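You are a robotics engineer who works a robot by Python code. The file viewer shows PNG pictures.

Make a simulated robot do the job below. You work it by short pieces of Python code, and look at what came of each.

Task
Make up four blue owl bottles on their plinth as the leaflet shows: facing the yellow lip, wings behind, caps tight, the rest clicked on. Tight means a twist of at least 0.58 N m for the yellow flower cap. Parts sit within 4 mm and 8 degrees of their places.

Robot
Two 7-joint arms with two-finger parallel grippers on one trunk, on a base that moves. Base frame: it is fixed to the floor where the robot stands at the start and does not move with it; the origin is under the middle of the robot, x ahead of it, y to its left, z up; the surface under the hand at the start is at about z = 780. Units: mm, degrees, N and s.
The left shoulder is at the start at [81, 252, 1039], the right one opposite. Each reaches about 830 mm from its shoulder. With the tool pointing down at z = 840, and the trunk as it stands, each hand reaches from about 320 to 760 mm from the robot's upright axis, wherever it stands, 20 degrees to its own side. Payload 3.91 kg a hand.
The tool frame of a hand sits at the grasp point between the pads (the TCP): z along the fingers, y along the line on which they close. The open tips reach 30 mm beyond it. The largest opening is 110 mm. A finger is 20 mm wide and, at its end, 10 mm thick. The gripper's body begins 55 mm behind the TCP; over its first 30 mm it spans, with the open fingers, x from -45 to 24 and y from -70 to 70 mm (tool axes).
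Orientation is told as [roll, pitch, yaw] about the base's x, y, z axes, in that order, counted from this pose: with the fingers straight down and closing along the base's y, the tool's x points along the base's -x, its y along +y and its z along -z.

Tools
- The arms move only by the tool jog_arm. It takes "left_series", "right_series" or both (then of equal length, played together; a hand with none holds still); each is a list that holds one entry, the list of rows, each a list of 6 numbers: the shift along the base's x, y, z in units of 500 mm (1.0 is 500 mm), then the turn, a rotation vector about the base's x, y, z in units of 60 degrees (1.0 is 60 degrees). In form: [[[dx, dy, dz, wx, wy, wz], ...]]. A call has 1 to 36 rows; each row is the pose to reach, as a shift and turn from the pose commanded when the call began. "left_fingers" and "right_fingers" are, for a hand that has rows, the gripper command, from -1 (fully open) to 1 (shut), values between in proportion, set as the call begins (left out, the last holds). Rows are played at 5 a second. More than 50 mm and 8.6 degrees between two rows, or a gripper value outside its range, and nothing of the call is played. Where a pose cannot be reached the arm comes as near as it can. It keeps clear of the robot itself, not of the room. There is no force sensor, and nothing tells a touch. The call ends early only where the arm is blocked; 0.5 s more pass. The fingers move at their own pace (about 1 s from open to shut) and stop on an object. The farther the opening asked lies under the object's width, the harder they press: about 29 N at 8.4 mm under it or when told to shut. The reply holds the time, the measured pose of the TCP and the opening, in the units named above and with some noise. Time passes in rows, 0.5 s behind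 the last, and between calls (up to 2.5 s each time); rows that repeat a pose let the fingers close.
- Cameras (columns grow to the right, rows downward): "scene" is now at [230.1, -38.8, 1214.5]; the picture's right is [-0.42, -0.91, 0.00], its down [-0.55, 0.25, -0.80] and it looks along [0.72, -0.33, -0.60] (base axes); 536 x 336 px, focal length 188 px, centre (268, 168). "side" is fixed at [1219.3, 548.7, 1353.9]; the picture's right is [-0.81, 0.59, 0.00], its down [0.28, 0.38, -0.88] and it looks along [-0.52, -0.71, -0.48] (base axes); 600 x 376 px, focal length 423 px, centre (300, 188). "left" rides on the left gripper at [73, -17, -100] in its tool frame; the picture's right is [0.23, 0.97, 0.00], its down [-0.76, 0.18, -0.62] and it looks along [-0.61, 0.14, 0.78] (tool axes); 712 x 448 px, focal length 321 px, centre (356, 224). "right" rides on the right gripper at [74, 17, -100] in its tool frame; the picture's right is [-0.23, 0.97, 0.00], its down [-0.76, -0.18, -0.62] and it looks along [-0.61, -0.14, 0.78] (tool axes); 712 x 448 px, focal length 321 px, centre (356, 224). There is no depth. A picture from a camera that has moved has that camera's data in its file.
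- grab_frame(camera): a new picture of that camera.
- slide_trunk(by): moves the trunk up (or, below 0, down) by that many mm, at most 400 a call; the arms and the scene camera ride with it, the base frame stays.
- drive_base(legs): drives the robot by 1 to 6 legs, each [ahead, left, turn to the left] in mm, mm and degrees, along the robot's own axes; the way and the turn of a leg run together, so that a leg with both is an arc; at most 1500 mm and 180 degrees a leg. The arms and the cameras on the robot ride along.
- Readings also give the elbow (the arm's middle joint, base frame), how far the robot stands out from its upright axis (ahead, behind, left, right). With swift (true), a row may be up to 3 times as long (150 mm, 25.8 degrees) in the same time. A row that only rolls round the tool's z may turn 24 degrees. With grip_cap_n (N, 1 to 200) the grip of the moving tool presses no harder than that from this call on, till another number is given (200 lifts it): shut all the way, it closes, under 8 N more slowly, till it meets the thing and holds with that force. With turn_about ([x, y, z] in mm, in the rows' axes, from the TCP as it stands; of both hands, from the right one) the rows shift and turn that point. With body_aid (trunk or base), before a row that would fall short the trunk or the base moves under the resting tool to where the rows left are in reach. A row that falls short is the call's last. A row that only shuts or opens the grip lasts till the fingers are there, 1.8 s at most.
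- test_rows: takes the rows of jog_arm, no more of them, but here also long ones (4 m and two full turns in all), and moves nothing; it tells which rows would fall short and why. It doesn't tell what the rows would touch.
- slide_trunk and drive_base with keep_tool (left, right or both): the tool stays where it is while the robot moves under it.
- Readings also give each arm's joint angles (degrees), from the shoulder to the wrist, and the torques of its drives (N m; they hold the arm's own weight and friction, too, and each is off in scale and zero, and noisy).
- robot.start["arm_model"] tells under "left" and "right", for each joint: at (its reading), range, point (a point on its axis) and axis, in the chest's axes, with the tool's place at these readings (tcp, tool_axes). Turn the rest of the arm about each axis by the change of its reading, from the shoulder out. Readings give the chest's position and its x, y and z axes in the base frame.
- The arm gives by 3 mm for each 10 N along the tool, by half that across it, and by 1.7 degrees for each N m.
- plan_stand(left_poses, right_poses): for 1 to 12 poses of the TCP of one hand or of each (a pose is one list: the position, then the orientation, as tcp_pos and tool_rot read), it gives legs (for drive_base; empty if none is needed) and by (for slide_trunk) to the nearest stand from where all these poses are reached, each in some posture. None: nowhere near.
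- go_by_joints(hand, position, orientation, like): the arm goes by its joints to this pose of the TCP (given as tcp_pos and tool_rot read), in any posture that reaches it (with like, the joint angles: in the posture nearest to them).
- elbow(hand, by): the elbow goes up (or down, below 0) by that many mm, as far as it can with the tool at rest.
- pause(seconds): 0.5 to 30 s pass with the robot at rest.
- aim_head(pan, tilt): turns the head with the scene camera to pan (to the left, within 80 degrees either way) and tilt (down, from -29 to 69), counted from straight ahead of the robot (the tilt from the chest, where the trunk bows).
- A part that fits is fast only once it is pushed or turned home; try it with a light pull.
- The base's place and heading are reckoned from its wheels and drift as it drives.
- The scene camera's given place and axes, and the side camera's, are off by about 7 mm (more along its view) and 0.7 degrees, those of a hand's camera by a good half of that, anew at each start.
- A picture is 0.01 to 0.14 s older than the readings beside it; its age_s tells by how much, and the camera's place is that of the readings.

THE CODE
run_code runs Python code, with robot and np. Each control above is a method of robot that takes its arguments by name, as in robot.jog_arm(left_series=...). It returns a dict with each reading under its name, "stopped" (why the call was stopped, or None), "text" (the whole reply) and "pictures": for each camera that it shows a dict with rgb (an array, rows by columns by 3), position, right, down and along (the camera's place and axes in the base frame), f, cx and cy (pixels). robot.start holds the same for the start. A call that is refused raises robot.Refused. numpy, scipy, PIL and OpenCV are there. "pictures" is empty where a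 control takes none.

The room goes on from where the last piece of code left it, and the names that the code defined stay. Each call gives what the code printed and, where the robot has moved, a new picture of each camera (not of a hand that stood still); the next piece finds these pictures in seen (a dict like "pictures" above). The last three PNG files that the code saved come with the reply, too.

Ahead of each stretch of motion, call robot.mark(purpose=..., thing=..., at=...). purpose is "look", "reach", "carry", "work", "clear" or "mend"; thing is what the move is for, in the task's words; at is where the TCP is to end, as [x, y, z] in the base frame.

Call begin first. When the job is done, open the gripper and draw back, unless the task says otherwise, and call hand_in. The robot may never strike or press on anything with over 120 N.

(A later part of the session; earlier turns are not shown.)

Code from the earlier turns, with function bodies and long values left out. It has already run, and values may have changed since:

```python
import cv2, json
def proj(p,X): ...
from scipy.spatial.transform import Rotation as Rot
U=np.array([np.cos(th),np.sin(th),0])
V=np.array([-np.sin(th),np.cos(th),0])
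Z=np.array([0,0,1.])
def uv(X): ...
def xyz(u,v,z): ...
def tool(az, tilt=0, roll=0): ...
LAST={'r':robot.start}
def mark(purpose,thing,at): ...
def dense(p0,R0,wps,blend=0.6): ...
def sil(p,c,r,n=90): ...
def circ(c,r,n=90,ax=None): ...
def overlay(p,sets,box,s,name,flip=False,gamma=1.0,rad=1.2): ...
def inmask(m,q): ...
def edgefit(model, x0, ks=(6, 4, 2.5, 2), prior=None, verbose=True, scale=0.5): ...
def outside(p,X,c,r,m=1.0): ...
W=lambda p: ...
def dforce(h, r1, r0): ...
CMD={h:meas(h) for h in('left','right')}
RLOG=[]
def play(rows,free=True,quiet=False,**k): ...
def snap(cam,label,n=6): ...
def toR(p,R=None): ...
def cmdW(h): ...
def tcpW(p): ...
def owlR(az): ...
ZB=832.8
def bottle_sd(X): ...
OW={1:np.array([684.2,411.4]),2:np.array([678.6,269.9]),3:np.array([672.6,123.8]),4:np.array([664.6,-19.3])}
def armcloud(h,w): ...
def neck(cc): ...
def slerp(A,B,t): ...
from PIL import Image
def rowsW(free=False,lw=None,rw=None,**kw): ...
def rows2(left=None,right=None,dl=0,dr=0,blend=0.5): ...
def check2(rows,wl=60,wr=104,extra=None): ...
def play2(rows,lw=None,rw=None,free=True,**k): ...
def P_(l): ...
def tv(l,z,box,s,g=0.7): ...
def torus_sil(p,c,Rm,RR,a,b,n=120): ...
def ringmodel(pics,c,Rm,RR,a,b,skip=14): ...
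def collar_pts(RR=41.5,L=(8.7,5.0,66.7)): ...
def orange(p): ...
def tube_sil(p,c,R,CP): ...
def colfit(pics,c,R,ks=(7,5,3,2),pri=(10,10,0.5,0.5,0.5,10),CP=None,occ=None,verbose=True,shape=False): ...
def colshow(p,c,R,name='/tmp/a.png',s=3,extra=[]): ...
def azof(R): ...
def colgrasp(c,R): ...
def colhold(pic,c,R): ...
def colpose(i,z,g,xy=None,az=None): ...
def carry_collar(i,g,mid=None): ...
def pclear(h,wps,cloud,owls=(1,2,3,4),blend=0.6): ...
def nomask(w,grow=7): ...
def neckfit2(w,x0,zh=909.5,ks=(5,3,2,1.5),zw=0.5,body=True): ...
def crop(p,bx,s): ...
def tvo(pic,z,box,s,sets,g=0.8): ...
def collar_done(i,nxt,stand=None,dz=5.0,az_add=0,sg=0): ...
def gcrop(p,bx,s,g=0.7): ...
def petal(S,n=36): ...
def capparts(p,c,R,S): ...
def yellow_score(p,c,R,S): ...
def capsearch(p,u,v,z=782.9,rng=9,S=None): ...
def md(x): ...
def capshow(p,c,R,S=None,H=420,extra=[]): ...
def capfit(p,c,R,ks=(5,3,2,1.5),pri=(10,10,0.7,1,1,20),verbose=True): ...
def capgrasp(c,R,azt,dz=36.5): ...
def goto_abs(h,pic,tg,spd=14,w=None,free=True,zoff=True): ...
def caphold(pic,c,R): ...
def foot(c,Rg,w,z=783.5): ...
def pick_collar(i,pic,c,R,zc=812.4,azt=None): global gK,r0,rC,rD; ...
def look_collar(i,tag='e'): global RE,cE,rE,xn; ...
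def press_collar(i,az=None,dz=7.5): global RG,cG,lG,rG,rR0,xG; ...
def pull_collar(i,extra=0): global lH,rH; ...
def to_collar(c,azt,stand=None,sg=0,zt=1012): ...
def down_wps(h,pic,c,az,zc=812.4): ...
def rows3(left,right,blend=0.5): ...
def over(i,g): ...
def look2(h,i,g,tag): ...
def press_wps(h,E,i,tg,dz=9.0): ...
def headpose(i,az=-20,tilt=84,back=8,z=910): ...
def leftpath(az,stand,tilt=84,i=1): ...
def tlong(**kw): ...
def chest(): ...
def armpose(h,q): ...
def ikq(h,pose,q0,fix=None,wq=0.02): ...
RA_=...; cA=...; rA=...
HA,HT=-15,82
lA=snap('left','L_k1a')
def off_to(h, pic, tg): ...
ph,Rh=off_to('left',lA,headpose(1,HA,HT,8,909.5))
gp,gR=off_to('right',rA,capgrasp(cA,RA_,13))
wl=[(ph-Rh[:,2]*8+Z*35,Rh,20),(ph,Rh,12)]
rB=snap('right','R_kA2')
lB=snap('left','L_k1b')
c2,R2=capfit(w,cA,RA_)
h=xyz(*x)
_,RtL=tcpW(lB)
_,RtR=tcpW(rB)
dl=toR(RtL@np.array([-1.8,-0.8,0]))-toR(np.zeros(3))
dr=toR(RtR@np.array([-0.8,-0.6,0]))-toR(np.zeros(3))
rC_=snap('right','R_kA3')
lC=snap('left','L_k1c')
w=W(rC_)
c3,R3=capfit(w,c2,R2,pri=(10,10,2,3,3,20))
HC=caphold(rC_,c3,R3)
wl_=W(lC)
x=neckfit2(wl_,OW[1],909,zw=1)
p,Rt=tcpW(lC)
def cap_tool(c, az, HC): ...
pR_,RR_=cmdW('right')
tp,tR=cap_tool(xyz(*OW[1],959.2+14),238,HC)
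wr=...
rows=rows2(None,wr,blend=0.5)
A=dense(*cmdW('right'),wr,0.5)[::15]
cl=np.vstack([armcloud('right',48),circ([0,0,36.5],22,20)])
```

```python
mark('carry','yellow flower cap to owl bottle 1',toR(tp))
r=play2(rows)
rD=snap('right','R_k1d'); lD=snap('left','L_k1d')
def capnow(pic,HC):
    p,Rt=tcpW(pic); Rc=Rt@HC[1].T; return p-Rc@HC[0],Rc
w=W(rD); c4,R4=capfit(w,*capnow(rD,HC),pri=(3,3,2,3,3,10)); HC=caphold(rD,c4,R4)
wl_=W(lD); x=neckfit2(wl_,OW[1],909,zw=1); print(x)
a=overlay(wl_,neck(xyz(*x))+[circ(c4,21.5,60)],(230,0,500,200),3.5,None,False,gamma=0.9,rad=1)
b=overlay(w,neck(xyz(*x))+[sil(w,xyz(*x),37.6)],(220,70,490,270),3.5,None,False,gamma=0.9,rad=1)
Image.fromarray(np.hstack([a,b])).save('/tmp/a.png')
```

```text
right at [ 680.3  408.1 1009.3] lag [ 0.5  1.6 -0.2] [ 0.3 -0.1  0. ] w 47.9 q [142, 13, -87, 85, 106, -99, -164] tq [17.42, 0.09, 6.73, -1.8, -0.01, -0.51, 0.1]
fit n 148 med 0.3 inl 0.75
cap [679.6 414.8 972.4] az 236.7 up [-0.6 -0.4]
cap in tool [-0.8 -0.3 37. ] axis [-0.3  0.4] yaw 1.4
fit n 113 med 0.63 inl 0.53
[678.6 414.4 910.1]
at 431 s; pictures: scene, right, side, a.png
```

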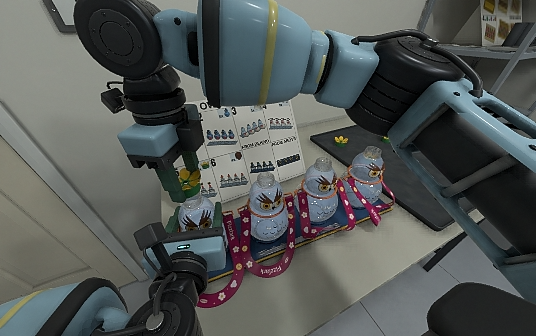

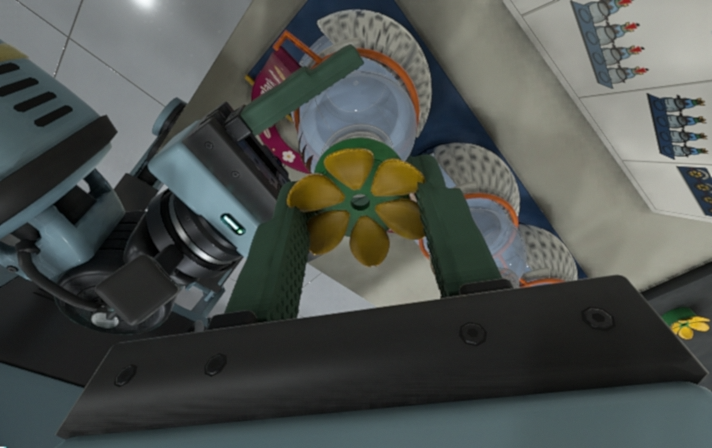

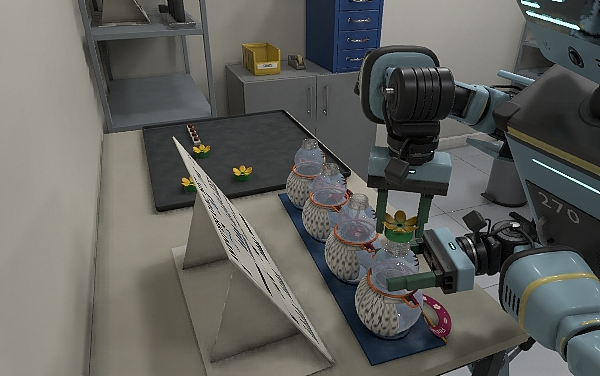

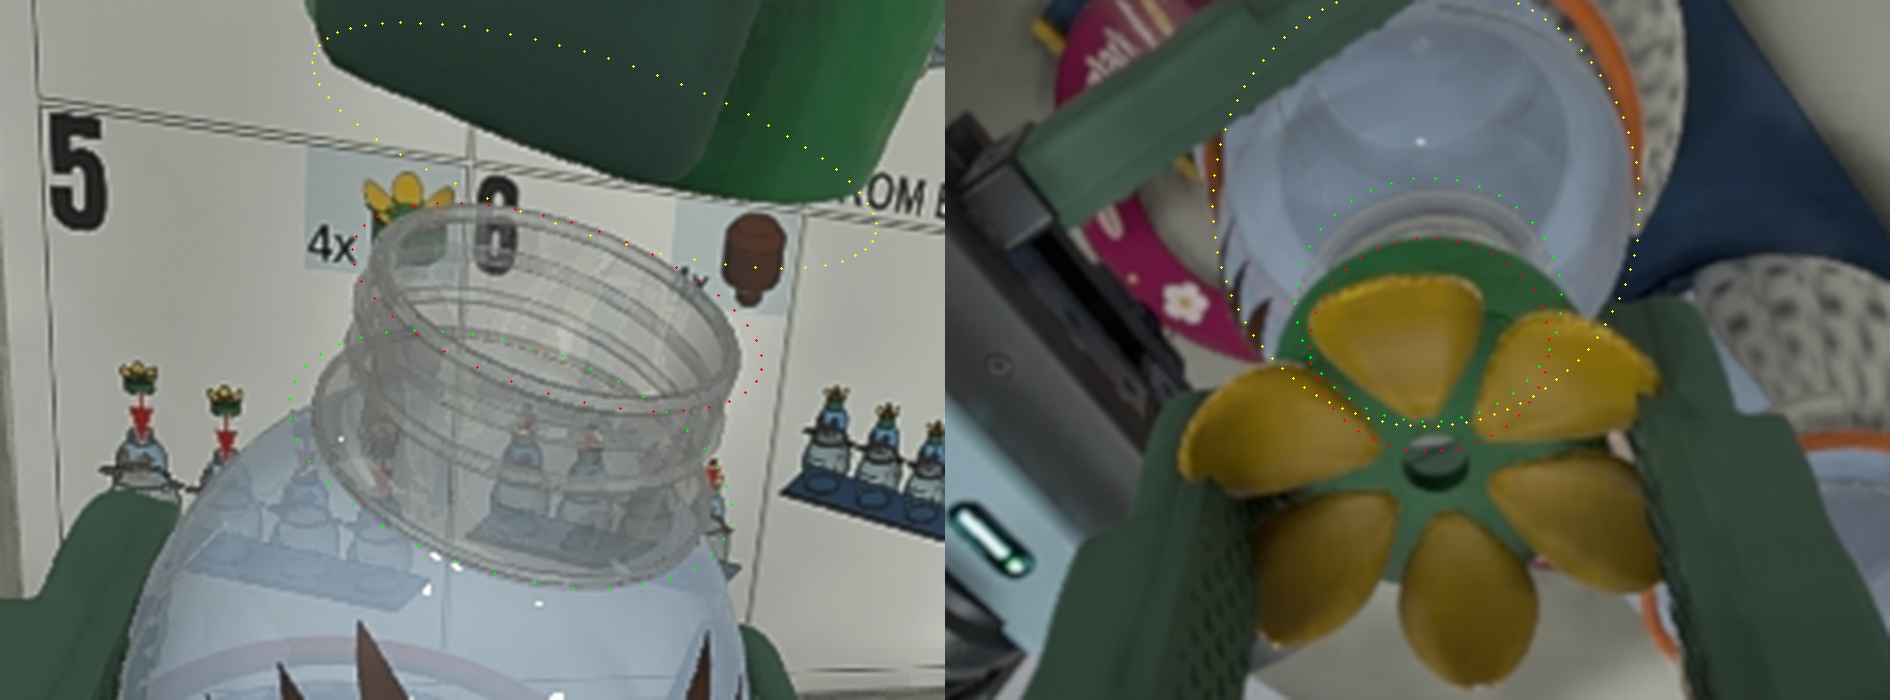

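```python
ims=[]
for pic in (lB,lC,lD):
    ww=W(pic); h=xyz(679.5,413.3,909)
    ims.append(np.array(overlay(ww,neck(h)+[sil(ww,h,37.6)],(230,30,480,320),2.6,None,False,gamma=0.9,rad=1)))
Image.fromarray(np.hstack(ims)).save('/tmp/a.png')
print(LAST['r']['left_gripper_width'])
print([ (round(r['time']),r['left_gripper_width'],r['right_gripper_width']) for f,r in RLOG if 60<r['left_gripper_width']<76 or 60<r['right_gripper_width']<76][:60])
```

```text
66.3
[(20, 110.0, 70.6), (28, 110.0, 70.9), (31, 110.0, 70.6), (37, 110.0, 70.6), (38, 110.0, 70.6), (45, 110.0, 70.7), (48, 110.0, 70.3), (53, 110.0, 70.3), (54, 110.0, 70.3), (65, 110.0, 69.1), (68, 110.0, 69.2), (80, 110.0, 69.2), (80, 110.0, 69.2), (101, 61.7, 90.1), (120, 106.3, 63.9), (123, 106.3, 63.9), (124, 102.5, 63.9), (125, 102.5, 63.9), (125, 90.2, 63.9), (130, 90.2, 63.9), (132, 90.2, 63.9), (164, 86.4, 61.9), (171, 86.4, 61.9), (172, 86.4, 61.9), (172, 102.5, 61.9), (174, 102.5, 61.9), (175, 90.2, 61.9), (180, 90.2, 61.9), (197, 103.7, 62.0), (215, 60.2, 90.2), (218, 60.2, 90.2), (233, 60.3, 104.1), (236, 60.3, 104.1), (237, 60.3, 90.3), (243, 60.3, 90.3), (246, 60.3, 90.3), (259, 60.4, 104.2), (263, 60.4, 104.2), (264, 60.4, 90.2), (270, 60.4, 90.2), (274, 60.4, 90.2), (286, 60.1, 103.5), (288, 60.1, 103.2), (289, 60.1, 88.0), (294, 60.1, 88.0), (296, 60.1, 88.0), (297, 60.1, 88.0), (298, 60.1, 88.0), (299, 60.1, 88.0), (304, 60.1, 102.1), (305, 60.1, 101.9), (306, 60.1, 88.1), (308, 60.1, 88.1), (309, 60.1, 88.1), (312, 60.1, 96.9), (314, 60.1, 71.9), (314, 60.1, 47.3), (318, 60.1, 47.3), (321, 60.1, 66.7), (322, 60.1, 66.7)]
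at 431 s; pictures: a.png
```

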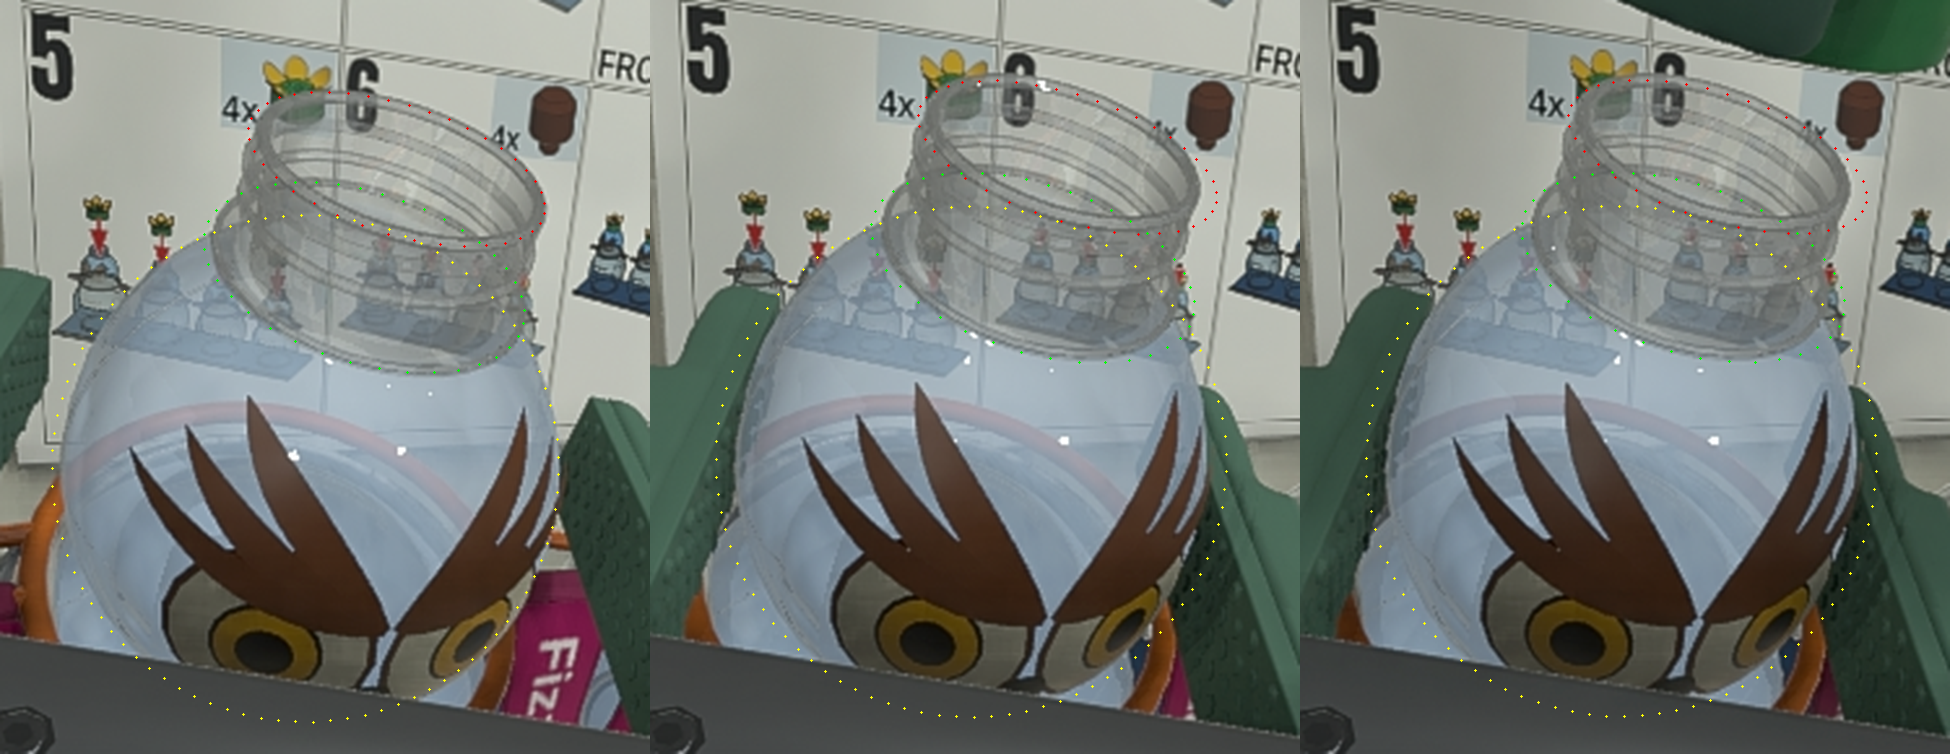

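```python
def greenmask(w,grow=5):
    a=np.asarray(w['rgb'],float); return cv2.dilate(((a[...,1]-a[...,0]>8)&(a[...,1]-a[...,2]>2)&(a[...,1]<120)).astype(np.uint8),np.ones((grow,grow),np.uint8))
def sq_parts(w,h,ey,s,s2=1.0,top=True,mk=None):
    ex=np.cross(ey,Z); ex/=np.linalg.norm(ex); ey=np.cross(Z,ex); M=np.eye(3)+(s-1)*np.outer(ey,ey)+(s2-1)*np.outer(ex,ex)
    T=lambda X:h+(X-h)@M
    A=T(circ(h+Z*50.2,17.2,90)); F=T(circ(h+Z*36.6,20.4,90))
    w2={'position':h+np.linalg.solve(M,w['position']-h)}; B=T(sil(w2,h,37.3,90))
    out=[(w,B,inmask(mk,proj(w,B))&outside(w,B,h+Z*42,22),{}),(w,F,inmask(mk,proj(w,F))&outside(w,F,h+Z*50,18.5),{})]
    if top: out.append((w,A,inmask(mk,proj(w,A)),{}))
    return out
def cap_side(w,c,R,mk):
    o=R.T@(w['position']-c); a0=np.arctan2(o[1],o[0]); da=np.arccos(21.5/np.hypot(*o[:2]))
    t=a0+np.linspace(-da,da,50); arc=np.stack([np.cos(t),np.sin(t),0*t],1)*21.5
    zz=np.linspace(0.5,15,15)[:,None]*Z
    X=c+np.vstack([arc[0]+zz[::-1],arc,arc[-1]+zz])@R.T; k=inmask(mk,proj(w,X)); k[[0,1,-1,-2]]=False
    return (w,X,k,dict(chan=(1,0.5,1),minG=12))
def two_cam(lp,rp,cap,x0,xr=None,show=True):
    wl=W(lp); wr=W(rp); ey=tcpW(lp)[1][:,1]
    mkl=nomask(wl,5)&(1-greenmask(wl)); mkr=nomask(wr,5)&(1-greenmask(wr))
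    a=np.asarray(wl['rgb'],float); bright=cv2.dilate(((a[...,1]-a[...,2]>22)&(a[...,1]-a[...,0]>22)).astype(np.uint8),np.ones((3,3),np.uint8)); mkc=np.ones_like(mkl)
    xl=edgefit(lambda x:sq_parts(wl,xyz(*x[:3]),ey,x[3],x[4],mk=mkl),[*x0,0.94,1.0],ks=(5,3,2,1.5),prior=lambda x:np.array([(x[2]-x0[2])*0.5,(x[4]-1)*50])); print('neck L',np.round(xl,2).tolist())
    return xl,wl,wr,ey,mkl,mkr
xl,wl_,wr_,ey,mkl,mkr=two_cam(lD,rD,(c4,R4),[679.8,413.8,909])
xr=edgefit(lambda x:sq_parts(wr_,xyz(x[0],x[1],xl[2]),ey,xl[3],xl[4],top=False,mk=mkr),xl[:2],ks=(5,3,2,1.5)); print('neck R',xr)
pl_=sq_parts(wl_,xyz(*xl[:3]),ey,xl[3],xl[4],mk=mkl); pr_=sq_parts(wr_,xyz(*xr,xl[2]),ey,xl[3],xl[4],top=False,mk=mkr)
cs=[cap_side(wl_,c4+d,R4,np.ones_like(mkl))[1] for d in (Z*4,Z*2.5+U*3+V*0.5)]
a=overlay(wl_,[np.vstack([m[1][m[2]] for m in pl_])]+cs,(270,0,520,200),3.8,None,False,gamma=0.9,rad=1)
b=overlay(wr_,[np.vstack([m[1][m[2]] for m in pr_])],(270,40,470,200),4.75,None,False,gamma=0.9,rad=1)
Image.fromarray(np.hstack([a,b])).save('/tmp/a.png')
```

```text
fit n 136 med 0.2 inl 0.85
neck L [680.18, 413.87, 909.47, 0.92, 1.06]
fit n 52 med 0.79 inl 0.44
neck R [678.7 410.9]
at 431 s; pictures: a.png
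```

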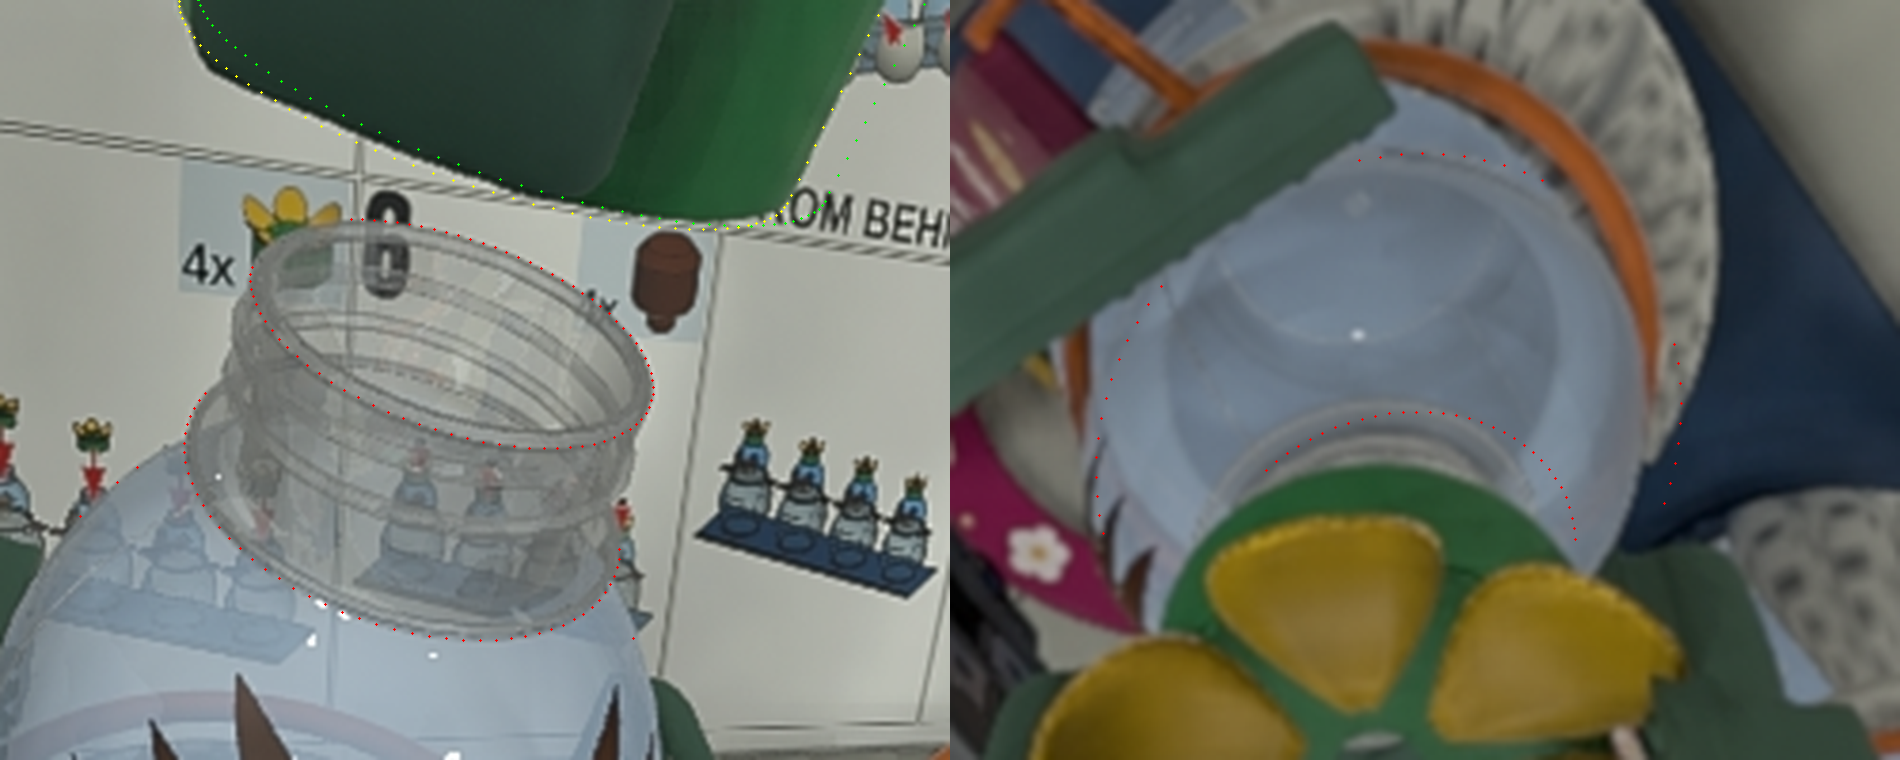

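```python
def frame_off(wl_,wr_,xl,ey,c4,R4,mkr,d0=(3,0.5,3),cmask=None,show=True):
    a=np.asarray(wl_['rgb'],float)
    mkc=cv2.dilate(((a[...,1]-a[...,2]>18)&(a[...,1]-a[...,0]>18)).astype(np.uint8),np.ones((9,9),np.uint8)) if cmask is None else cmask
    md=lambda d:[cap_side(wl_,c4+xyz(*d),R4,mkc)]+sq_parts(wr_,xyz(*(xl[:3]-d)),ey,xl[3],xl[4],top=False,mk=mkr)
    d=edgefit(md,d0,ks=(4,3,2,1.5),prior=lambda d:(d-np.array(d0))*0.2); print('left frame - right frame',np.round(d,2).tolist())
    m=md(d); off=uv(c4+xyz(*d)-xyz(*xl[:3])-Z*50.2); print('cap base from neck top',off)
    if show:
        a=overlay(wl_,[m[0][1][m[0][2]],m[0][1][~m[0][2]]],(270,0,520,200),3.8,None,False,gamma=0.9,rad=1)
        b=overlay(wr_,[np.vstack([k[1][k[2]] for k in m[1:]])],(270,40,470,200),4.75,None,False,gamma=0.9,rad=1)
        Image.fromarray(np.hstack([a,b])).save('/tmp/a.png')
    return d,off
dLR,off=frame_off(wl_,wr_,xl,ey,c4,R4,mkr)
```

```text
fit n 93 med 0.36 inl 0.62
left frame - right frame [3.65, 0.37, 2.7]
cap base from neck top [ 3.1  1.3 15.4]
at 431 s; pictures: a.png
```

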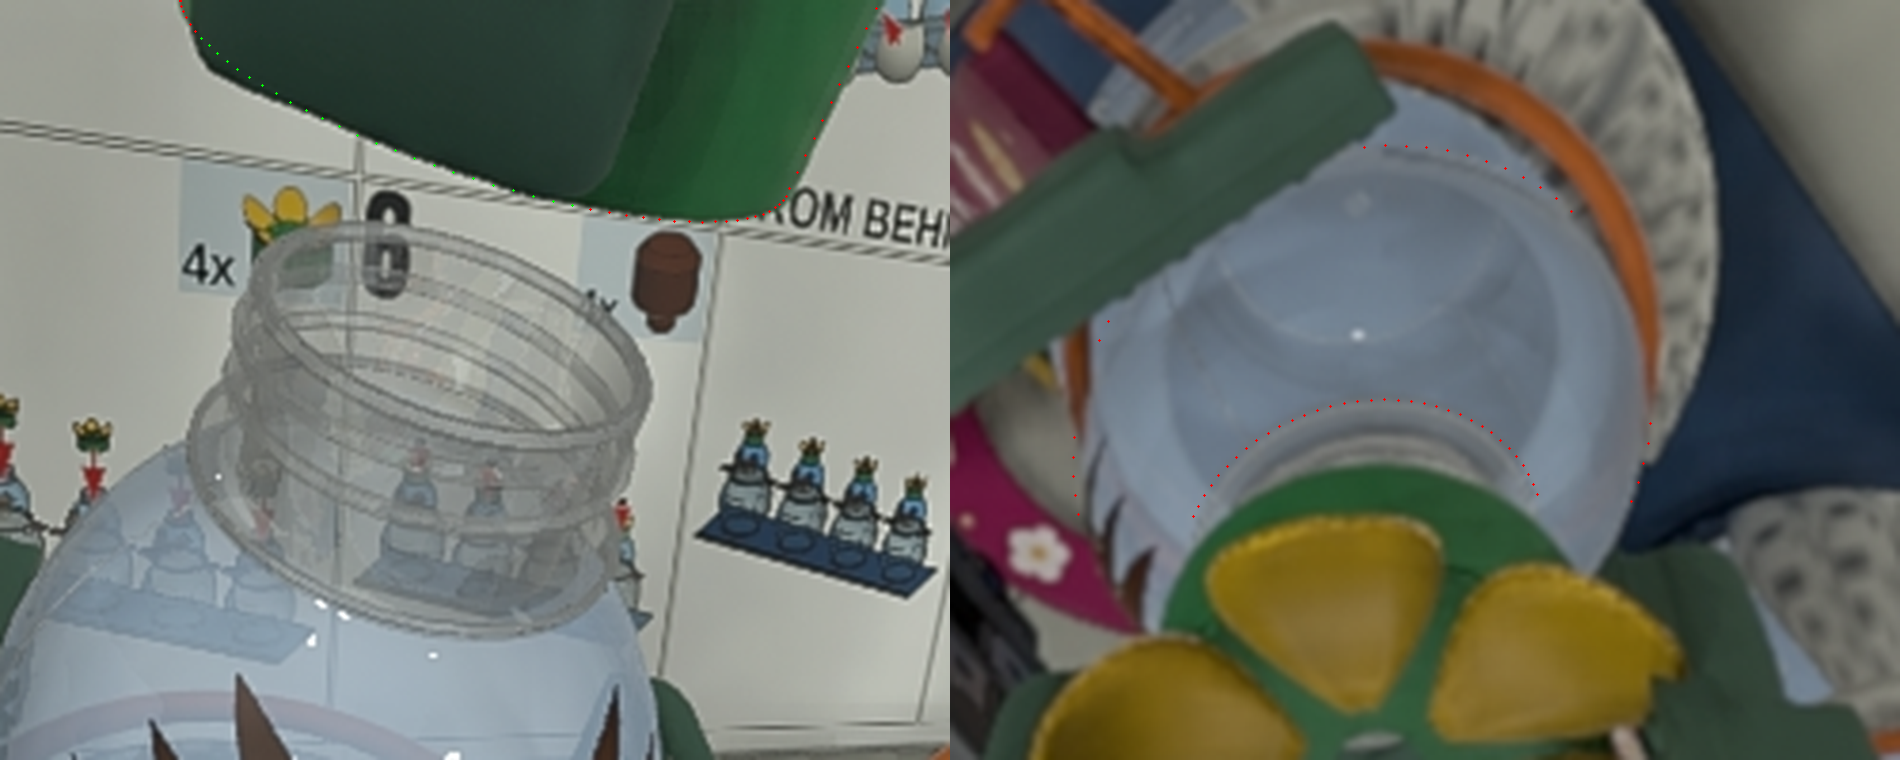

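```python
pc,Rc=cmdW('right'); rR0=LAST['r']
Rl=owlR(azof(R4))@R4.T   # levelling turn
cc=c4-tcpW(rD)[0]
p1=pc+cc-Rl@cc-xyz(off[0],off[1],0); R1=Rl@Rc
mark('carry','yellow flower cap: set on the neck of owl bottle 1',toR(p1-Z*26))
r=rowsW(right=[(p1-Z*6,R1),(p1-Z*13,R1),(p1-Z*18,R1),(p1-Z*22,R1),(p1-Z*26,R1)])
print(dforce('right',r,rR0),dforce('left',r,rR0))
rE=snap('right','R_k1e'); lE=snap('left','L_k1e')
w=W(rE); c5,R5=capfit(w,*capnow(rE,HC),pri=(3,3,2,3,3,10)); caphold(rE,c5,R5)
print('cap base from neck top',uv(c5+xyz(*dLR)-xyz(*xl[:3])-Z*50.2))
Image.fromarray(np.hstack([gcrop(lE,(270,0,520,200),3.8,0.9),gcrop(rE,(250,80,470,280),3.8,0.9)])).save('/tmp/a.png')
```

```text
right at [675.3 405.1 992.3] lag [-2.  -0.9  8.8] [-0.2 -1.  -0.3] w 47.9 q [140, 14, -87, 88, 104, -98, -162] tq [8.2, -2.32, 2.95, 0.93, 0.42, 1.5, -0.06]
[ -3.2   2.4 -21.    1.6  -0.7   0.2] [-2.4 -2.1 -0.7  0.1 -0.3 -0. ]
fit n 146 med 0.38 inl 0.77
cap [675.7 413.  956.3] az 236.9 up [-3.  -2.7]
cap in tool [ 0.6 -0.4 36. ] axis [-4.   0.3] yaw 1.0
cap base from neck top [-0.8 -0.5 -0.7]
at 433 s; pictures: scene, right, side, a.png
```

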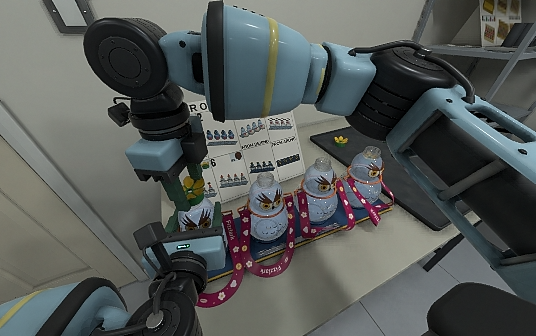

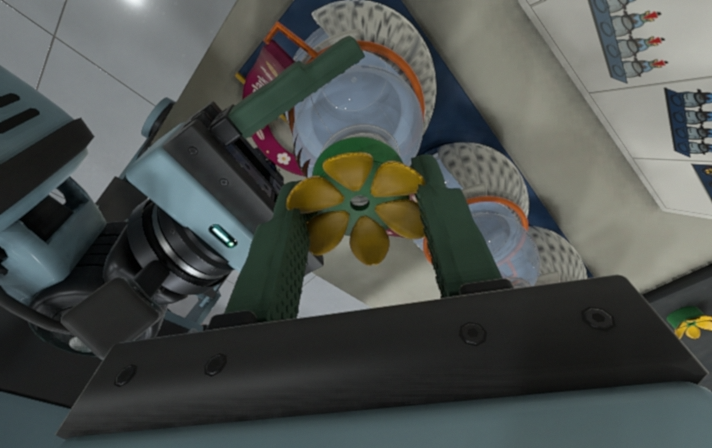

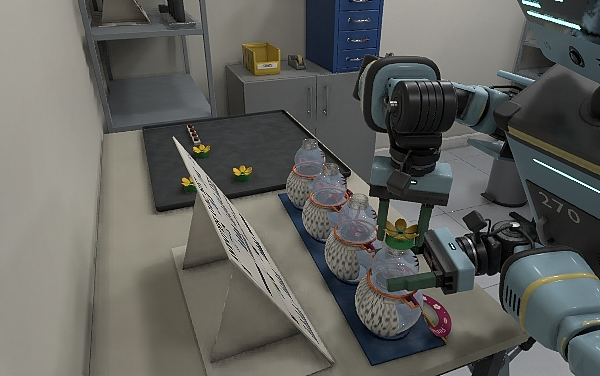

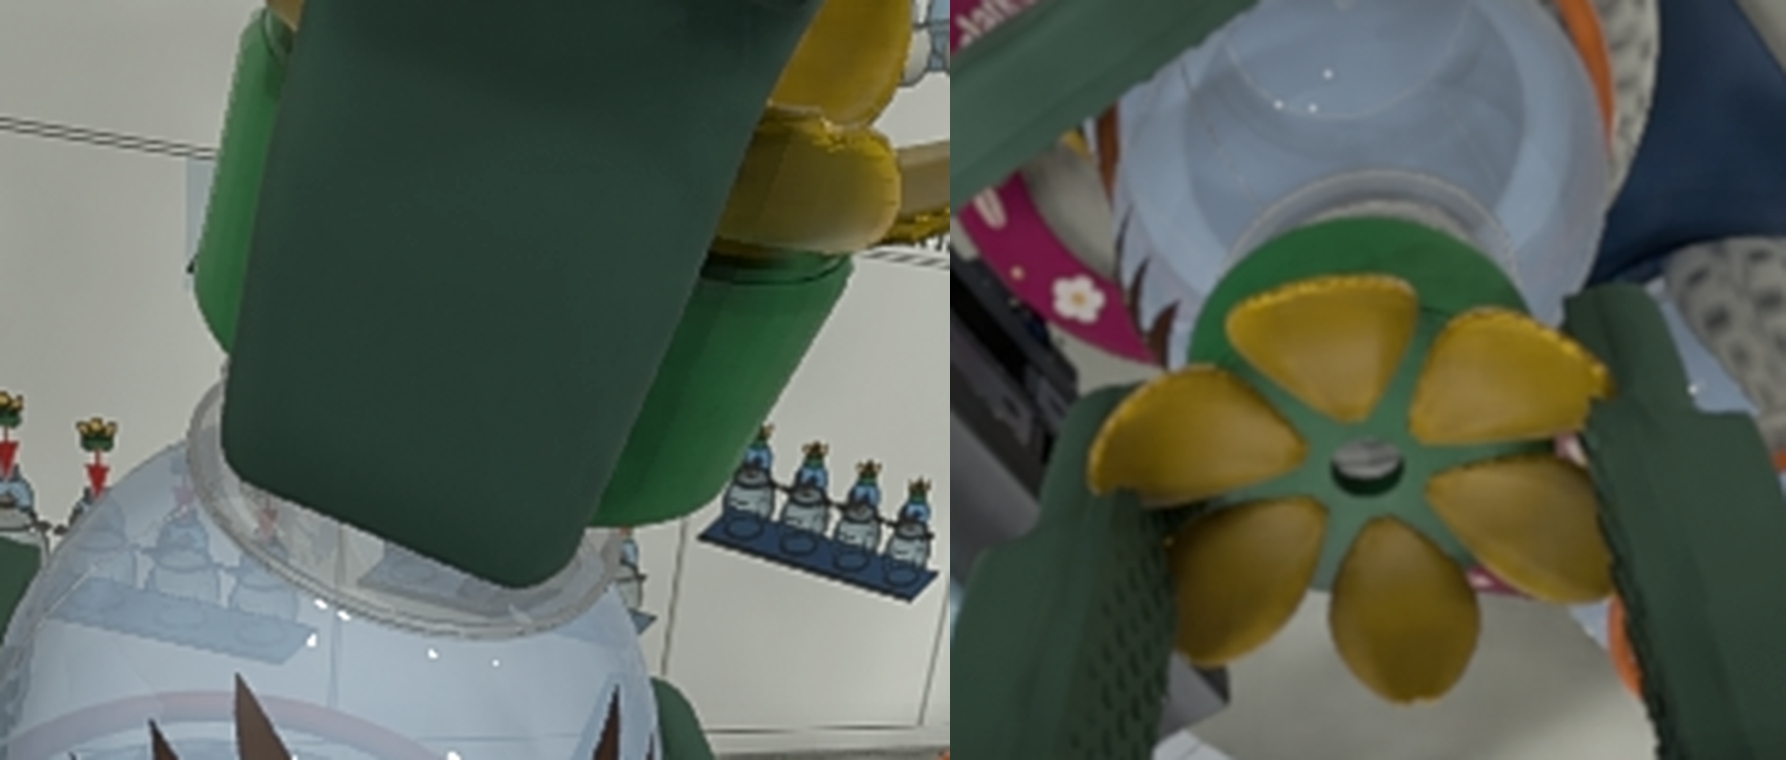

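```python
xl2,wl_,wr_,ey,mkl,mkr=two_cam(lE,rE,None,xl[:3])
d2,off2=frame_off(wl_,wr_,xl2,ey,c5,R5,mkr,d0=dLR)
```

```text
fit n 62 med 0.22 inl 0.9
neck L [683.59, 413.64, 907.22, 0.95, 1.07]
fit n 104 med 0.28 inl 0.67
left frame - right frame [3.03, 0.98, 2.0]
cap base from neck top [-4.8  0.3  0.9]
at 433 s; pictures: a.png
```

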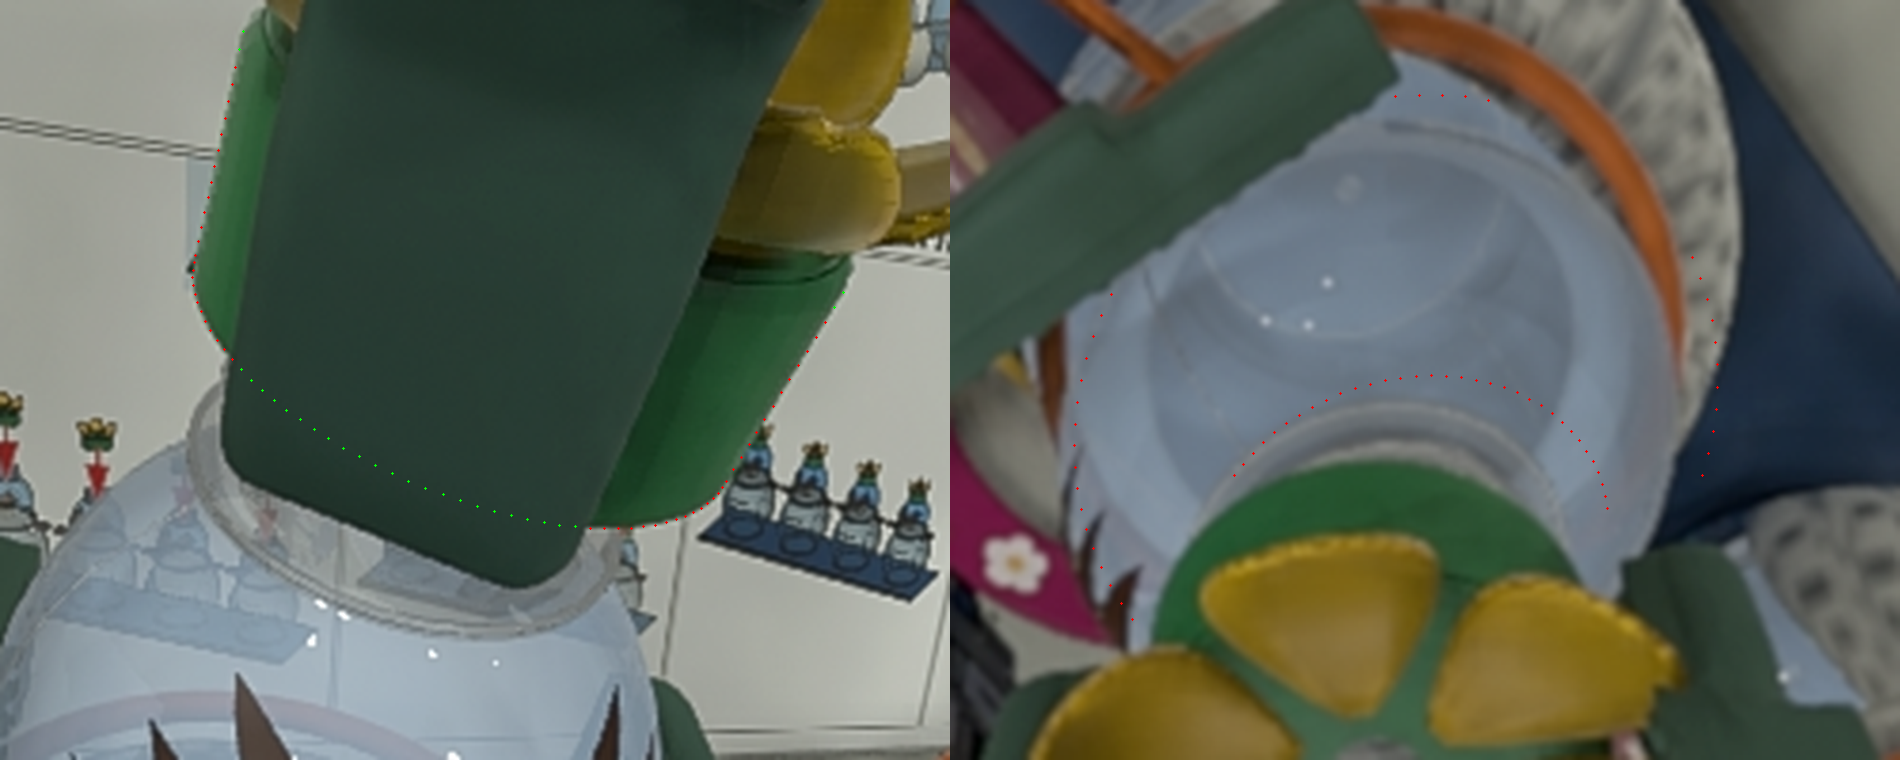

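```python
pc,Rc=cmdW('right')
mark('mend','yellow flower cap: ease it onto the neck',toR(pc+Z*6))
d=xyz(0.9,0.4,0)
r=rowsW(right=[(pc+Z*4+d*0.3,Rc),(pc+Z*6+d,Rc)])
print(dforce('right',r,rR0),dforce('left',r,rR0))
def cap_state(tag):
    global rE,lE,c5,R5
    rE=snap('right','R_k'+tag); lE=snap('left','L_k'+tag)
    w=W(rE); c5,R5=capfit(w,*capnow(rE,HC),pri=(3,3,2,4,4,10)); caphold(rE,c5,R5)
    wl=W(lE); a=np.asarray(wl['rgb'],float); mkc=cv2.dilate(((a[...,1]-a[...,2]>18)&(a[...,1]-a[...,0]>18)).astype(np.uint8),np.ones((9,9),np.uint8))
    d=edgefit(lambda d:[cap_side(wl,c5+xyz(*d),R5,mkc)],dLR,ks=(5,3,2,1.5),prior=lambda d:(d-dLR)*0.5); 
    p,Rt=tcpW(lE); nk=p+Rt@NKL
    print('d',np.round(d,1),'cap base from neck top',uv(c5+xyz(*d)-nk))
    m=cap_side(wl,c5+xyz(*d),R5,mkc)
    a=overlay(wl,[m[1][m[2]]],(270,0,520,200),3.8,None,False,gamma=0.9,rad=1)
    Image.fromarray(np.hstack([a,gcrop(rE,(250,80,470,280),3.8,0.9)])).save('/tmp/a.png')
p,Rt=tcpW(lD); NKL=Rt.T@(xyz(*xl[:3])+Z*50.2-p); dLR=np.array([3.3,0.7,2.3])
cap_state('1f')
```

```text
right at [675.3 406.8 992. ] lag [-2.8  0.4  2.6] [-0.2 -0.4 -0.3] w 47.4 q [140, 14, -87, 87, 105, -98, -163] tq [14.1, -0.84, 5.84, -0.59, 0.13, 0.54, -0.02]
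[-1.8  0.9 -7.7  0.9 -0.5  0.1] [-4.  -1.8 -0.9  0.2 -0.4  0.1]
fit n 131 med 0.33 inl 0.73
cap [676.  415.8 956.7] az 236.3 up [-3.7 -5.9]
cap in tool [ 1.9 -0.5 35.3] axis [-7.3  0.9] yaw 1.6
fit n 57 med 0.29 inl 0.93
d [ 3.6 -0.9  1.2] cap base from neck top [-1.8 -0.3 -1.4]
at 434 s; pictures: scene, side, a.png
```

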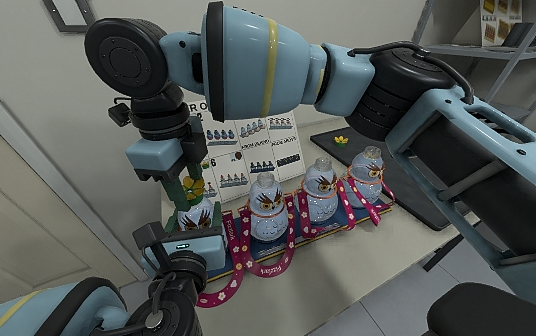

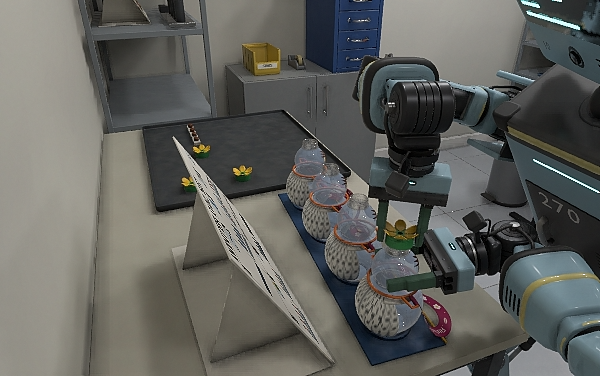

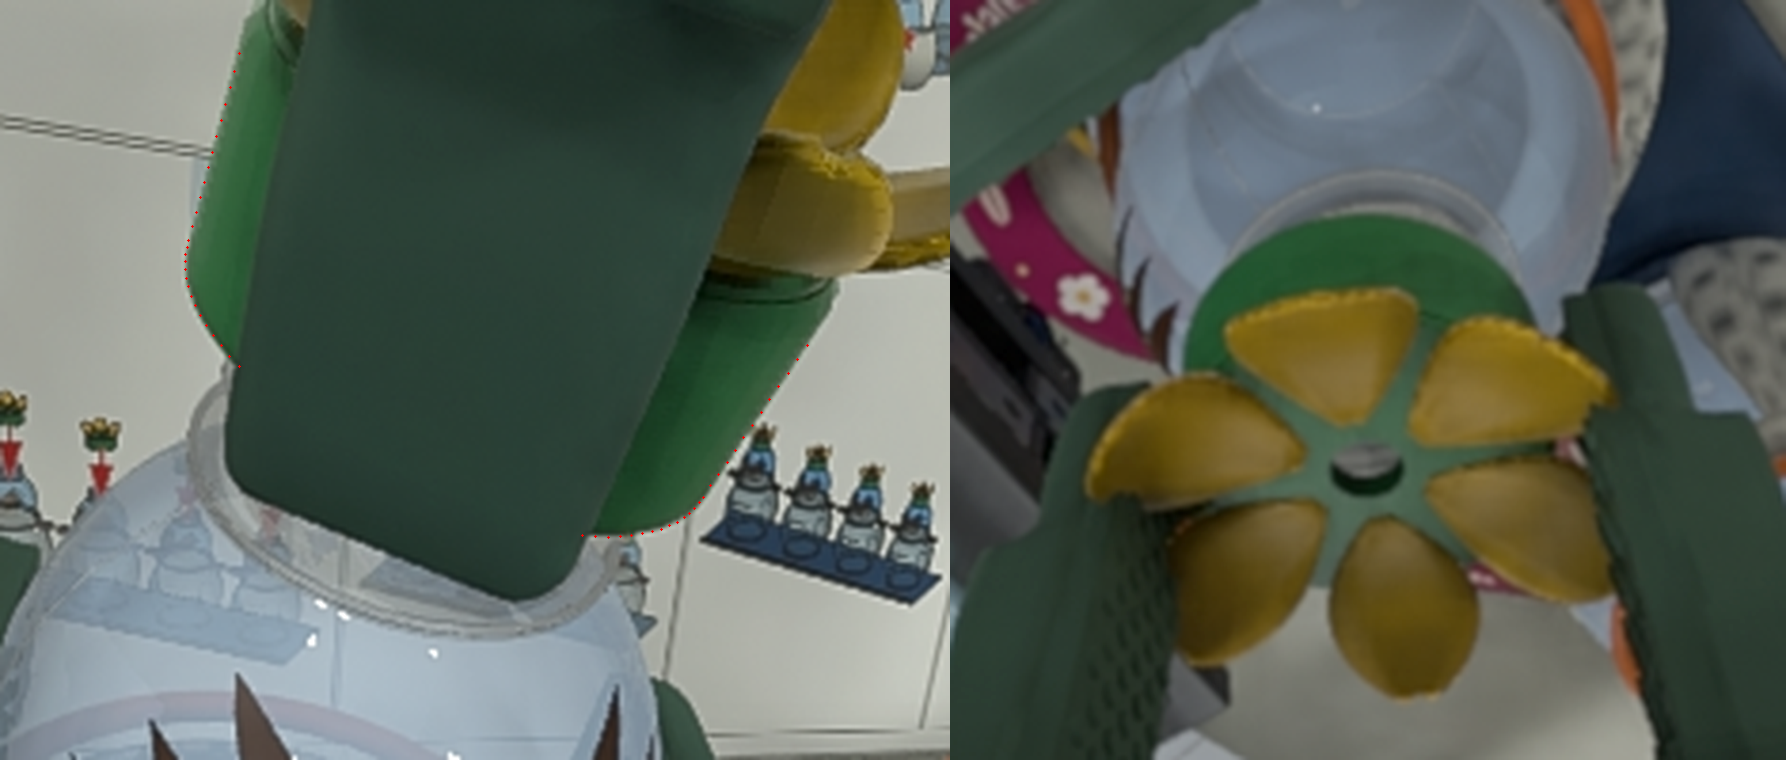

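```python
def neck_right(rp,lp,x0,zh,s=(0.93,1.06),show=True):
    wr=W(rp); ey=tcpW(lp)[1][:,1]; mkr=nomask(wr,5)&(1-greenmask(wr))
    x=edgefit(lambda x:sq_parts(wr,xyz(x[0],x[1],zh),ey,*s,top=False,mk=mkr),x0,ks=(3,2,1.5))
    m=sq_parts(wr,xyz(x[0],x[1],zh),ey,*s,top=False,mk=mkr)
    return x,np.array(overlay(wr,[np.vstack([k[1][k[2]] for k in m])],(270,40,470,200),4.75,None,False,gamma=0.9,rad=1))
x,im=neck_right(rE,lE,[676.5,414],908)
x2,im2=neck_right(rE,lE,[676.5,414],908,s=(0.95,1.02))
print(x,x2,uv(c5))
for xx in (x,x2):
    o=uv(c5)[:2]-xx; print('along 58:',o@[np.cos(np.radians(58)),np.sin(np.radians(58))],'along 328:',o@[np.cos(np.radians(328)),np.sin(np.radians(328))])
Image.fromarray(np.hstack([im,im2])).save('/tmp/a.png')
```

```text
fit n 50 med 0.85 inl 0.42
fit n 58 med 0.42 inl 0.59
[676.4 413.7] [677.1 414.3] [676.  415.8 956.7]
along 58: 1.480429374209485 along 328: -1.4319893837340447
along 58: 0.631844413810013 along 328: -1.6897321728489865
at 434 s; pictures: a.png
```

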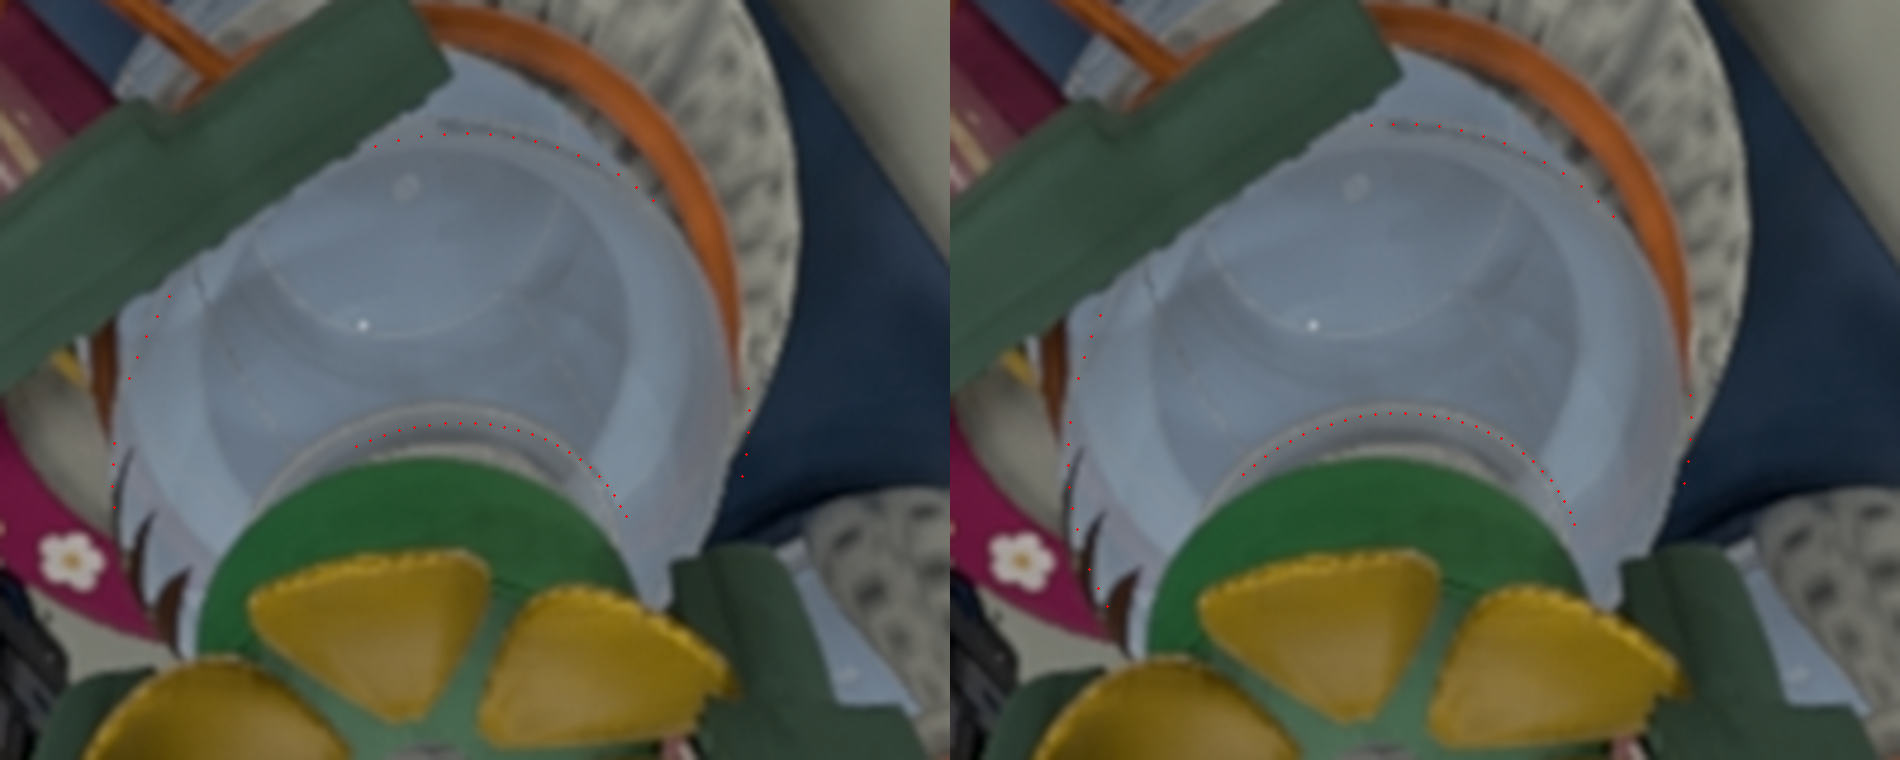

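```python
pc,Rc=cmdW('right')
d=xyz(np.cos(np.radians(48)),np.sin(np.radians(48)),0)
r=rowsW(right=[(pc+d*1.3+Z*0.7,Rc),(pc+d*2.6+Z*0.7,Rc),(pc+d*3.2,Rc)])
print(dforce('right',r,rR0),dforce('left',r,rR0))
cap_state('1g')
```

```text
right at [678.8 408.4 989.3] lag [-1.5 -0.4 -0.2] [-0.3  0.2 -0. ] w 47.4 q [140, 13, -87, 86, 105, -98, -163] tq [18.21, -0.45, 7.28, -2.12, -0.56, 0.62, 0.07]
[ 2.3  3.1 -0.   0.3 -0.4  0. ] [-3.  -1.1 -1.8 -0.1 -0.4 -0.3]
fit n 129 med 0.35 inl 0.76
cap [678.9 417.4 954. ] az 236.3 up [-2.9 -6.2]
cap in tool [ 1.9 -0.6 35.3] axis [-7.5  1.2] yaw 1.8
fit n 56 med 0.3 inl 0.91
d [2.3 0.2 2. ] cap base from neck top [ 0.2  2.9 -3.9]
at 434 s; pictures: scene, right, side, a.png
```

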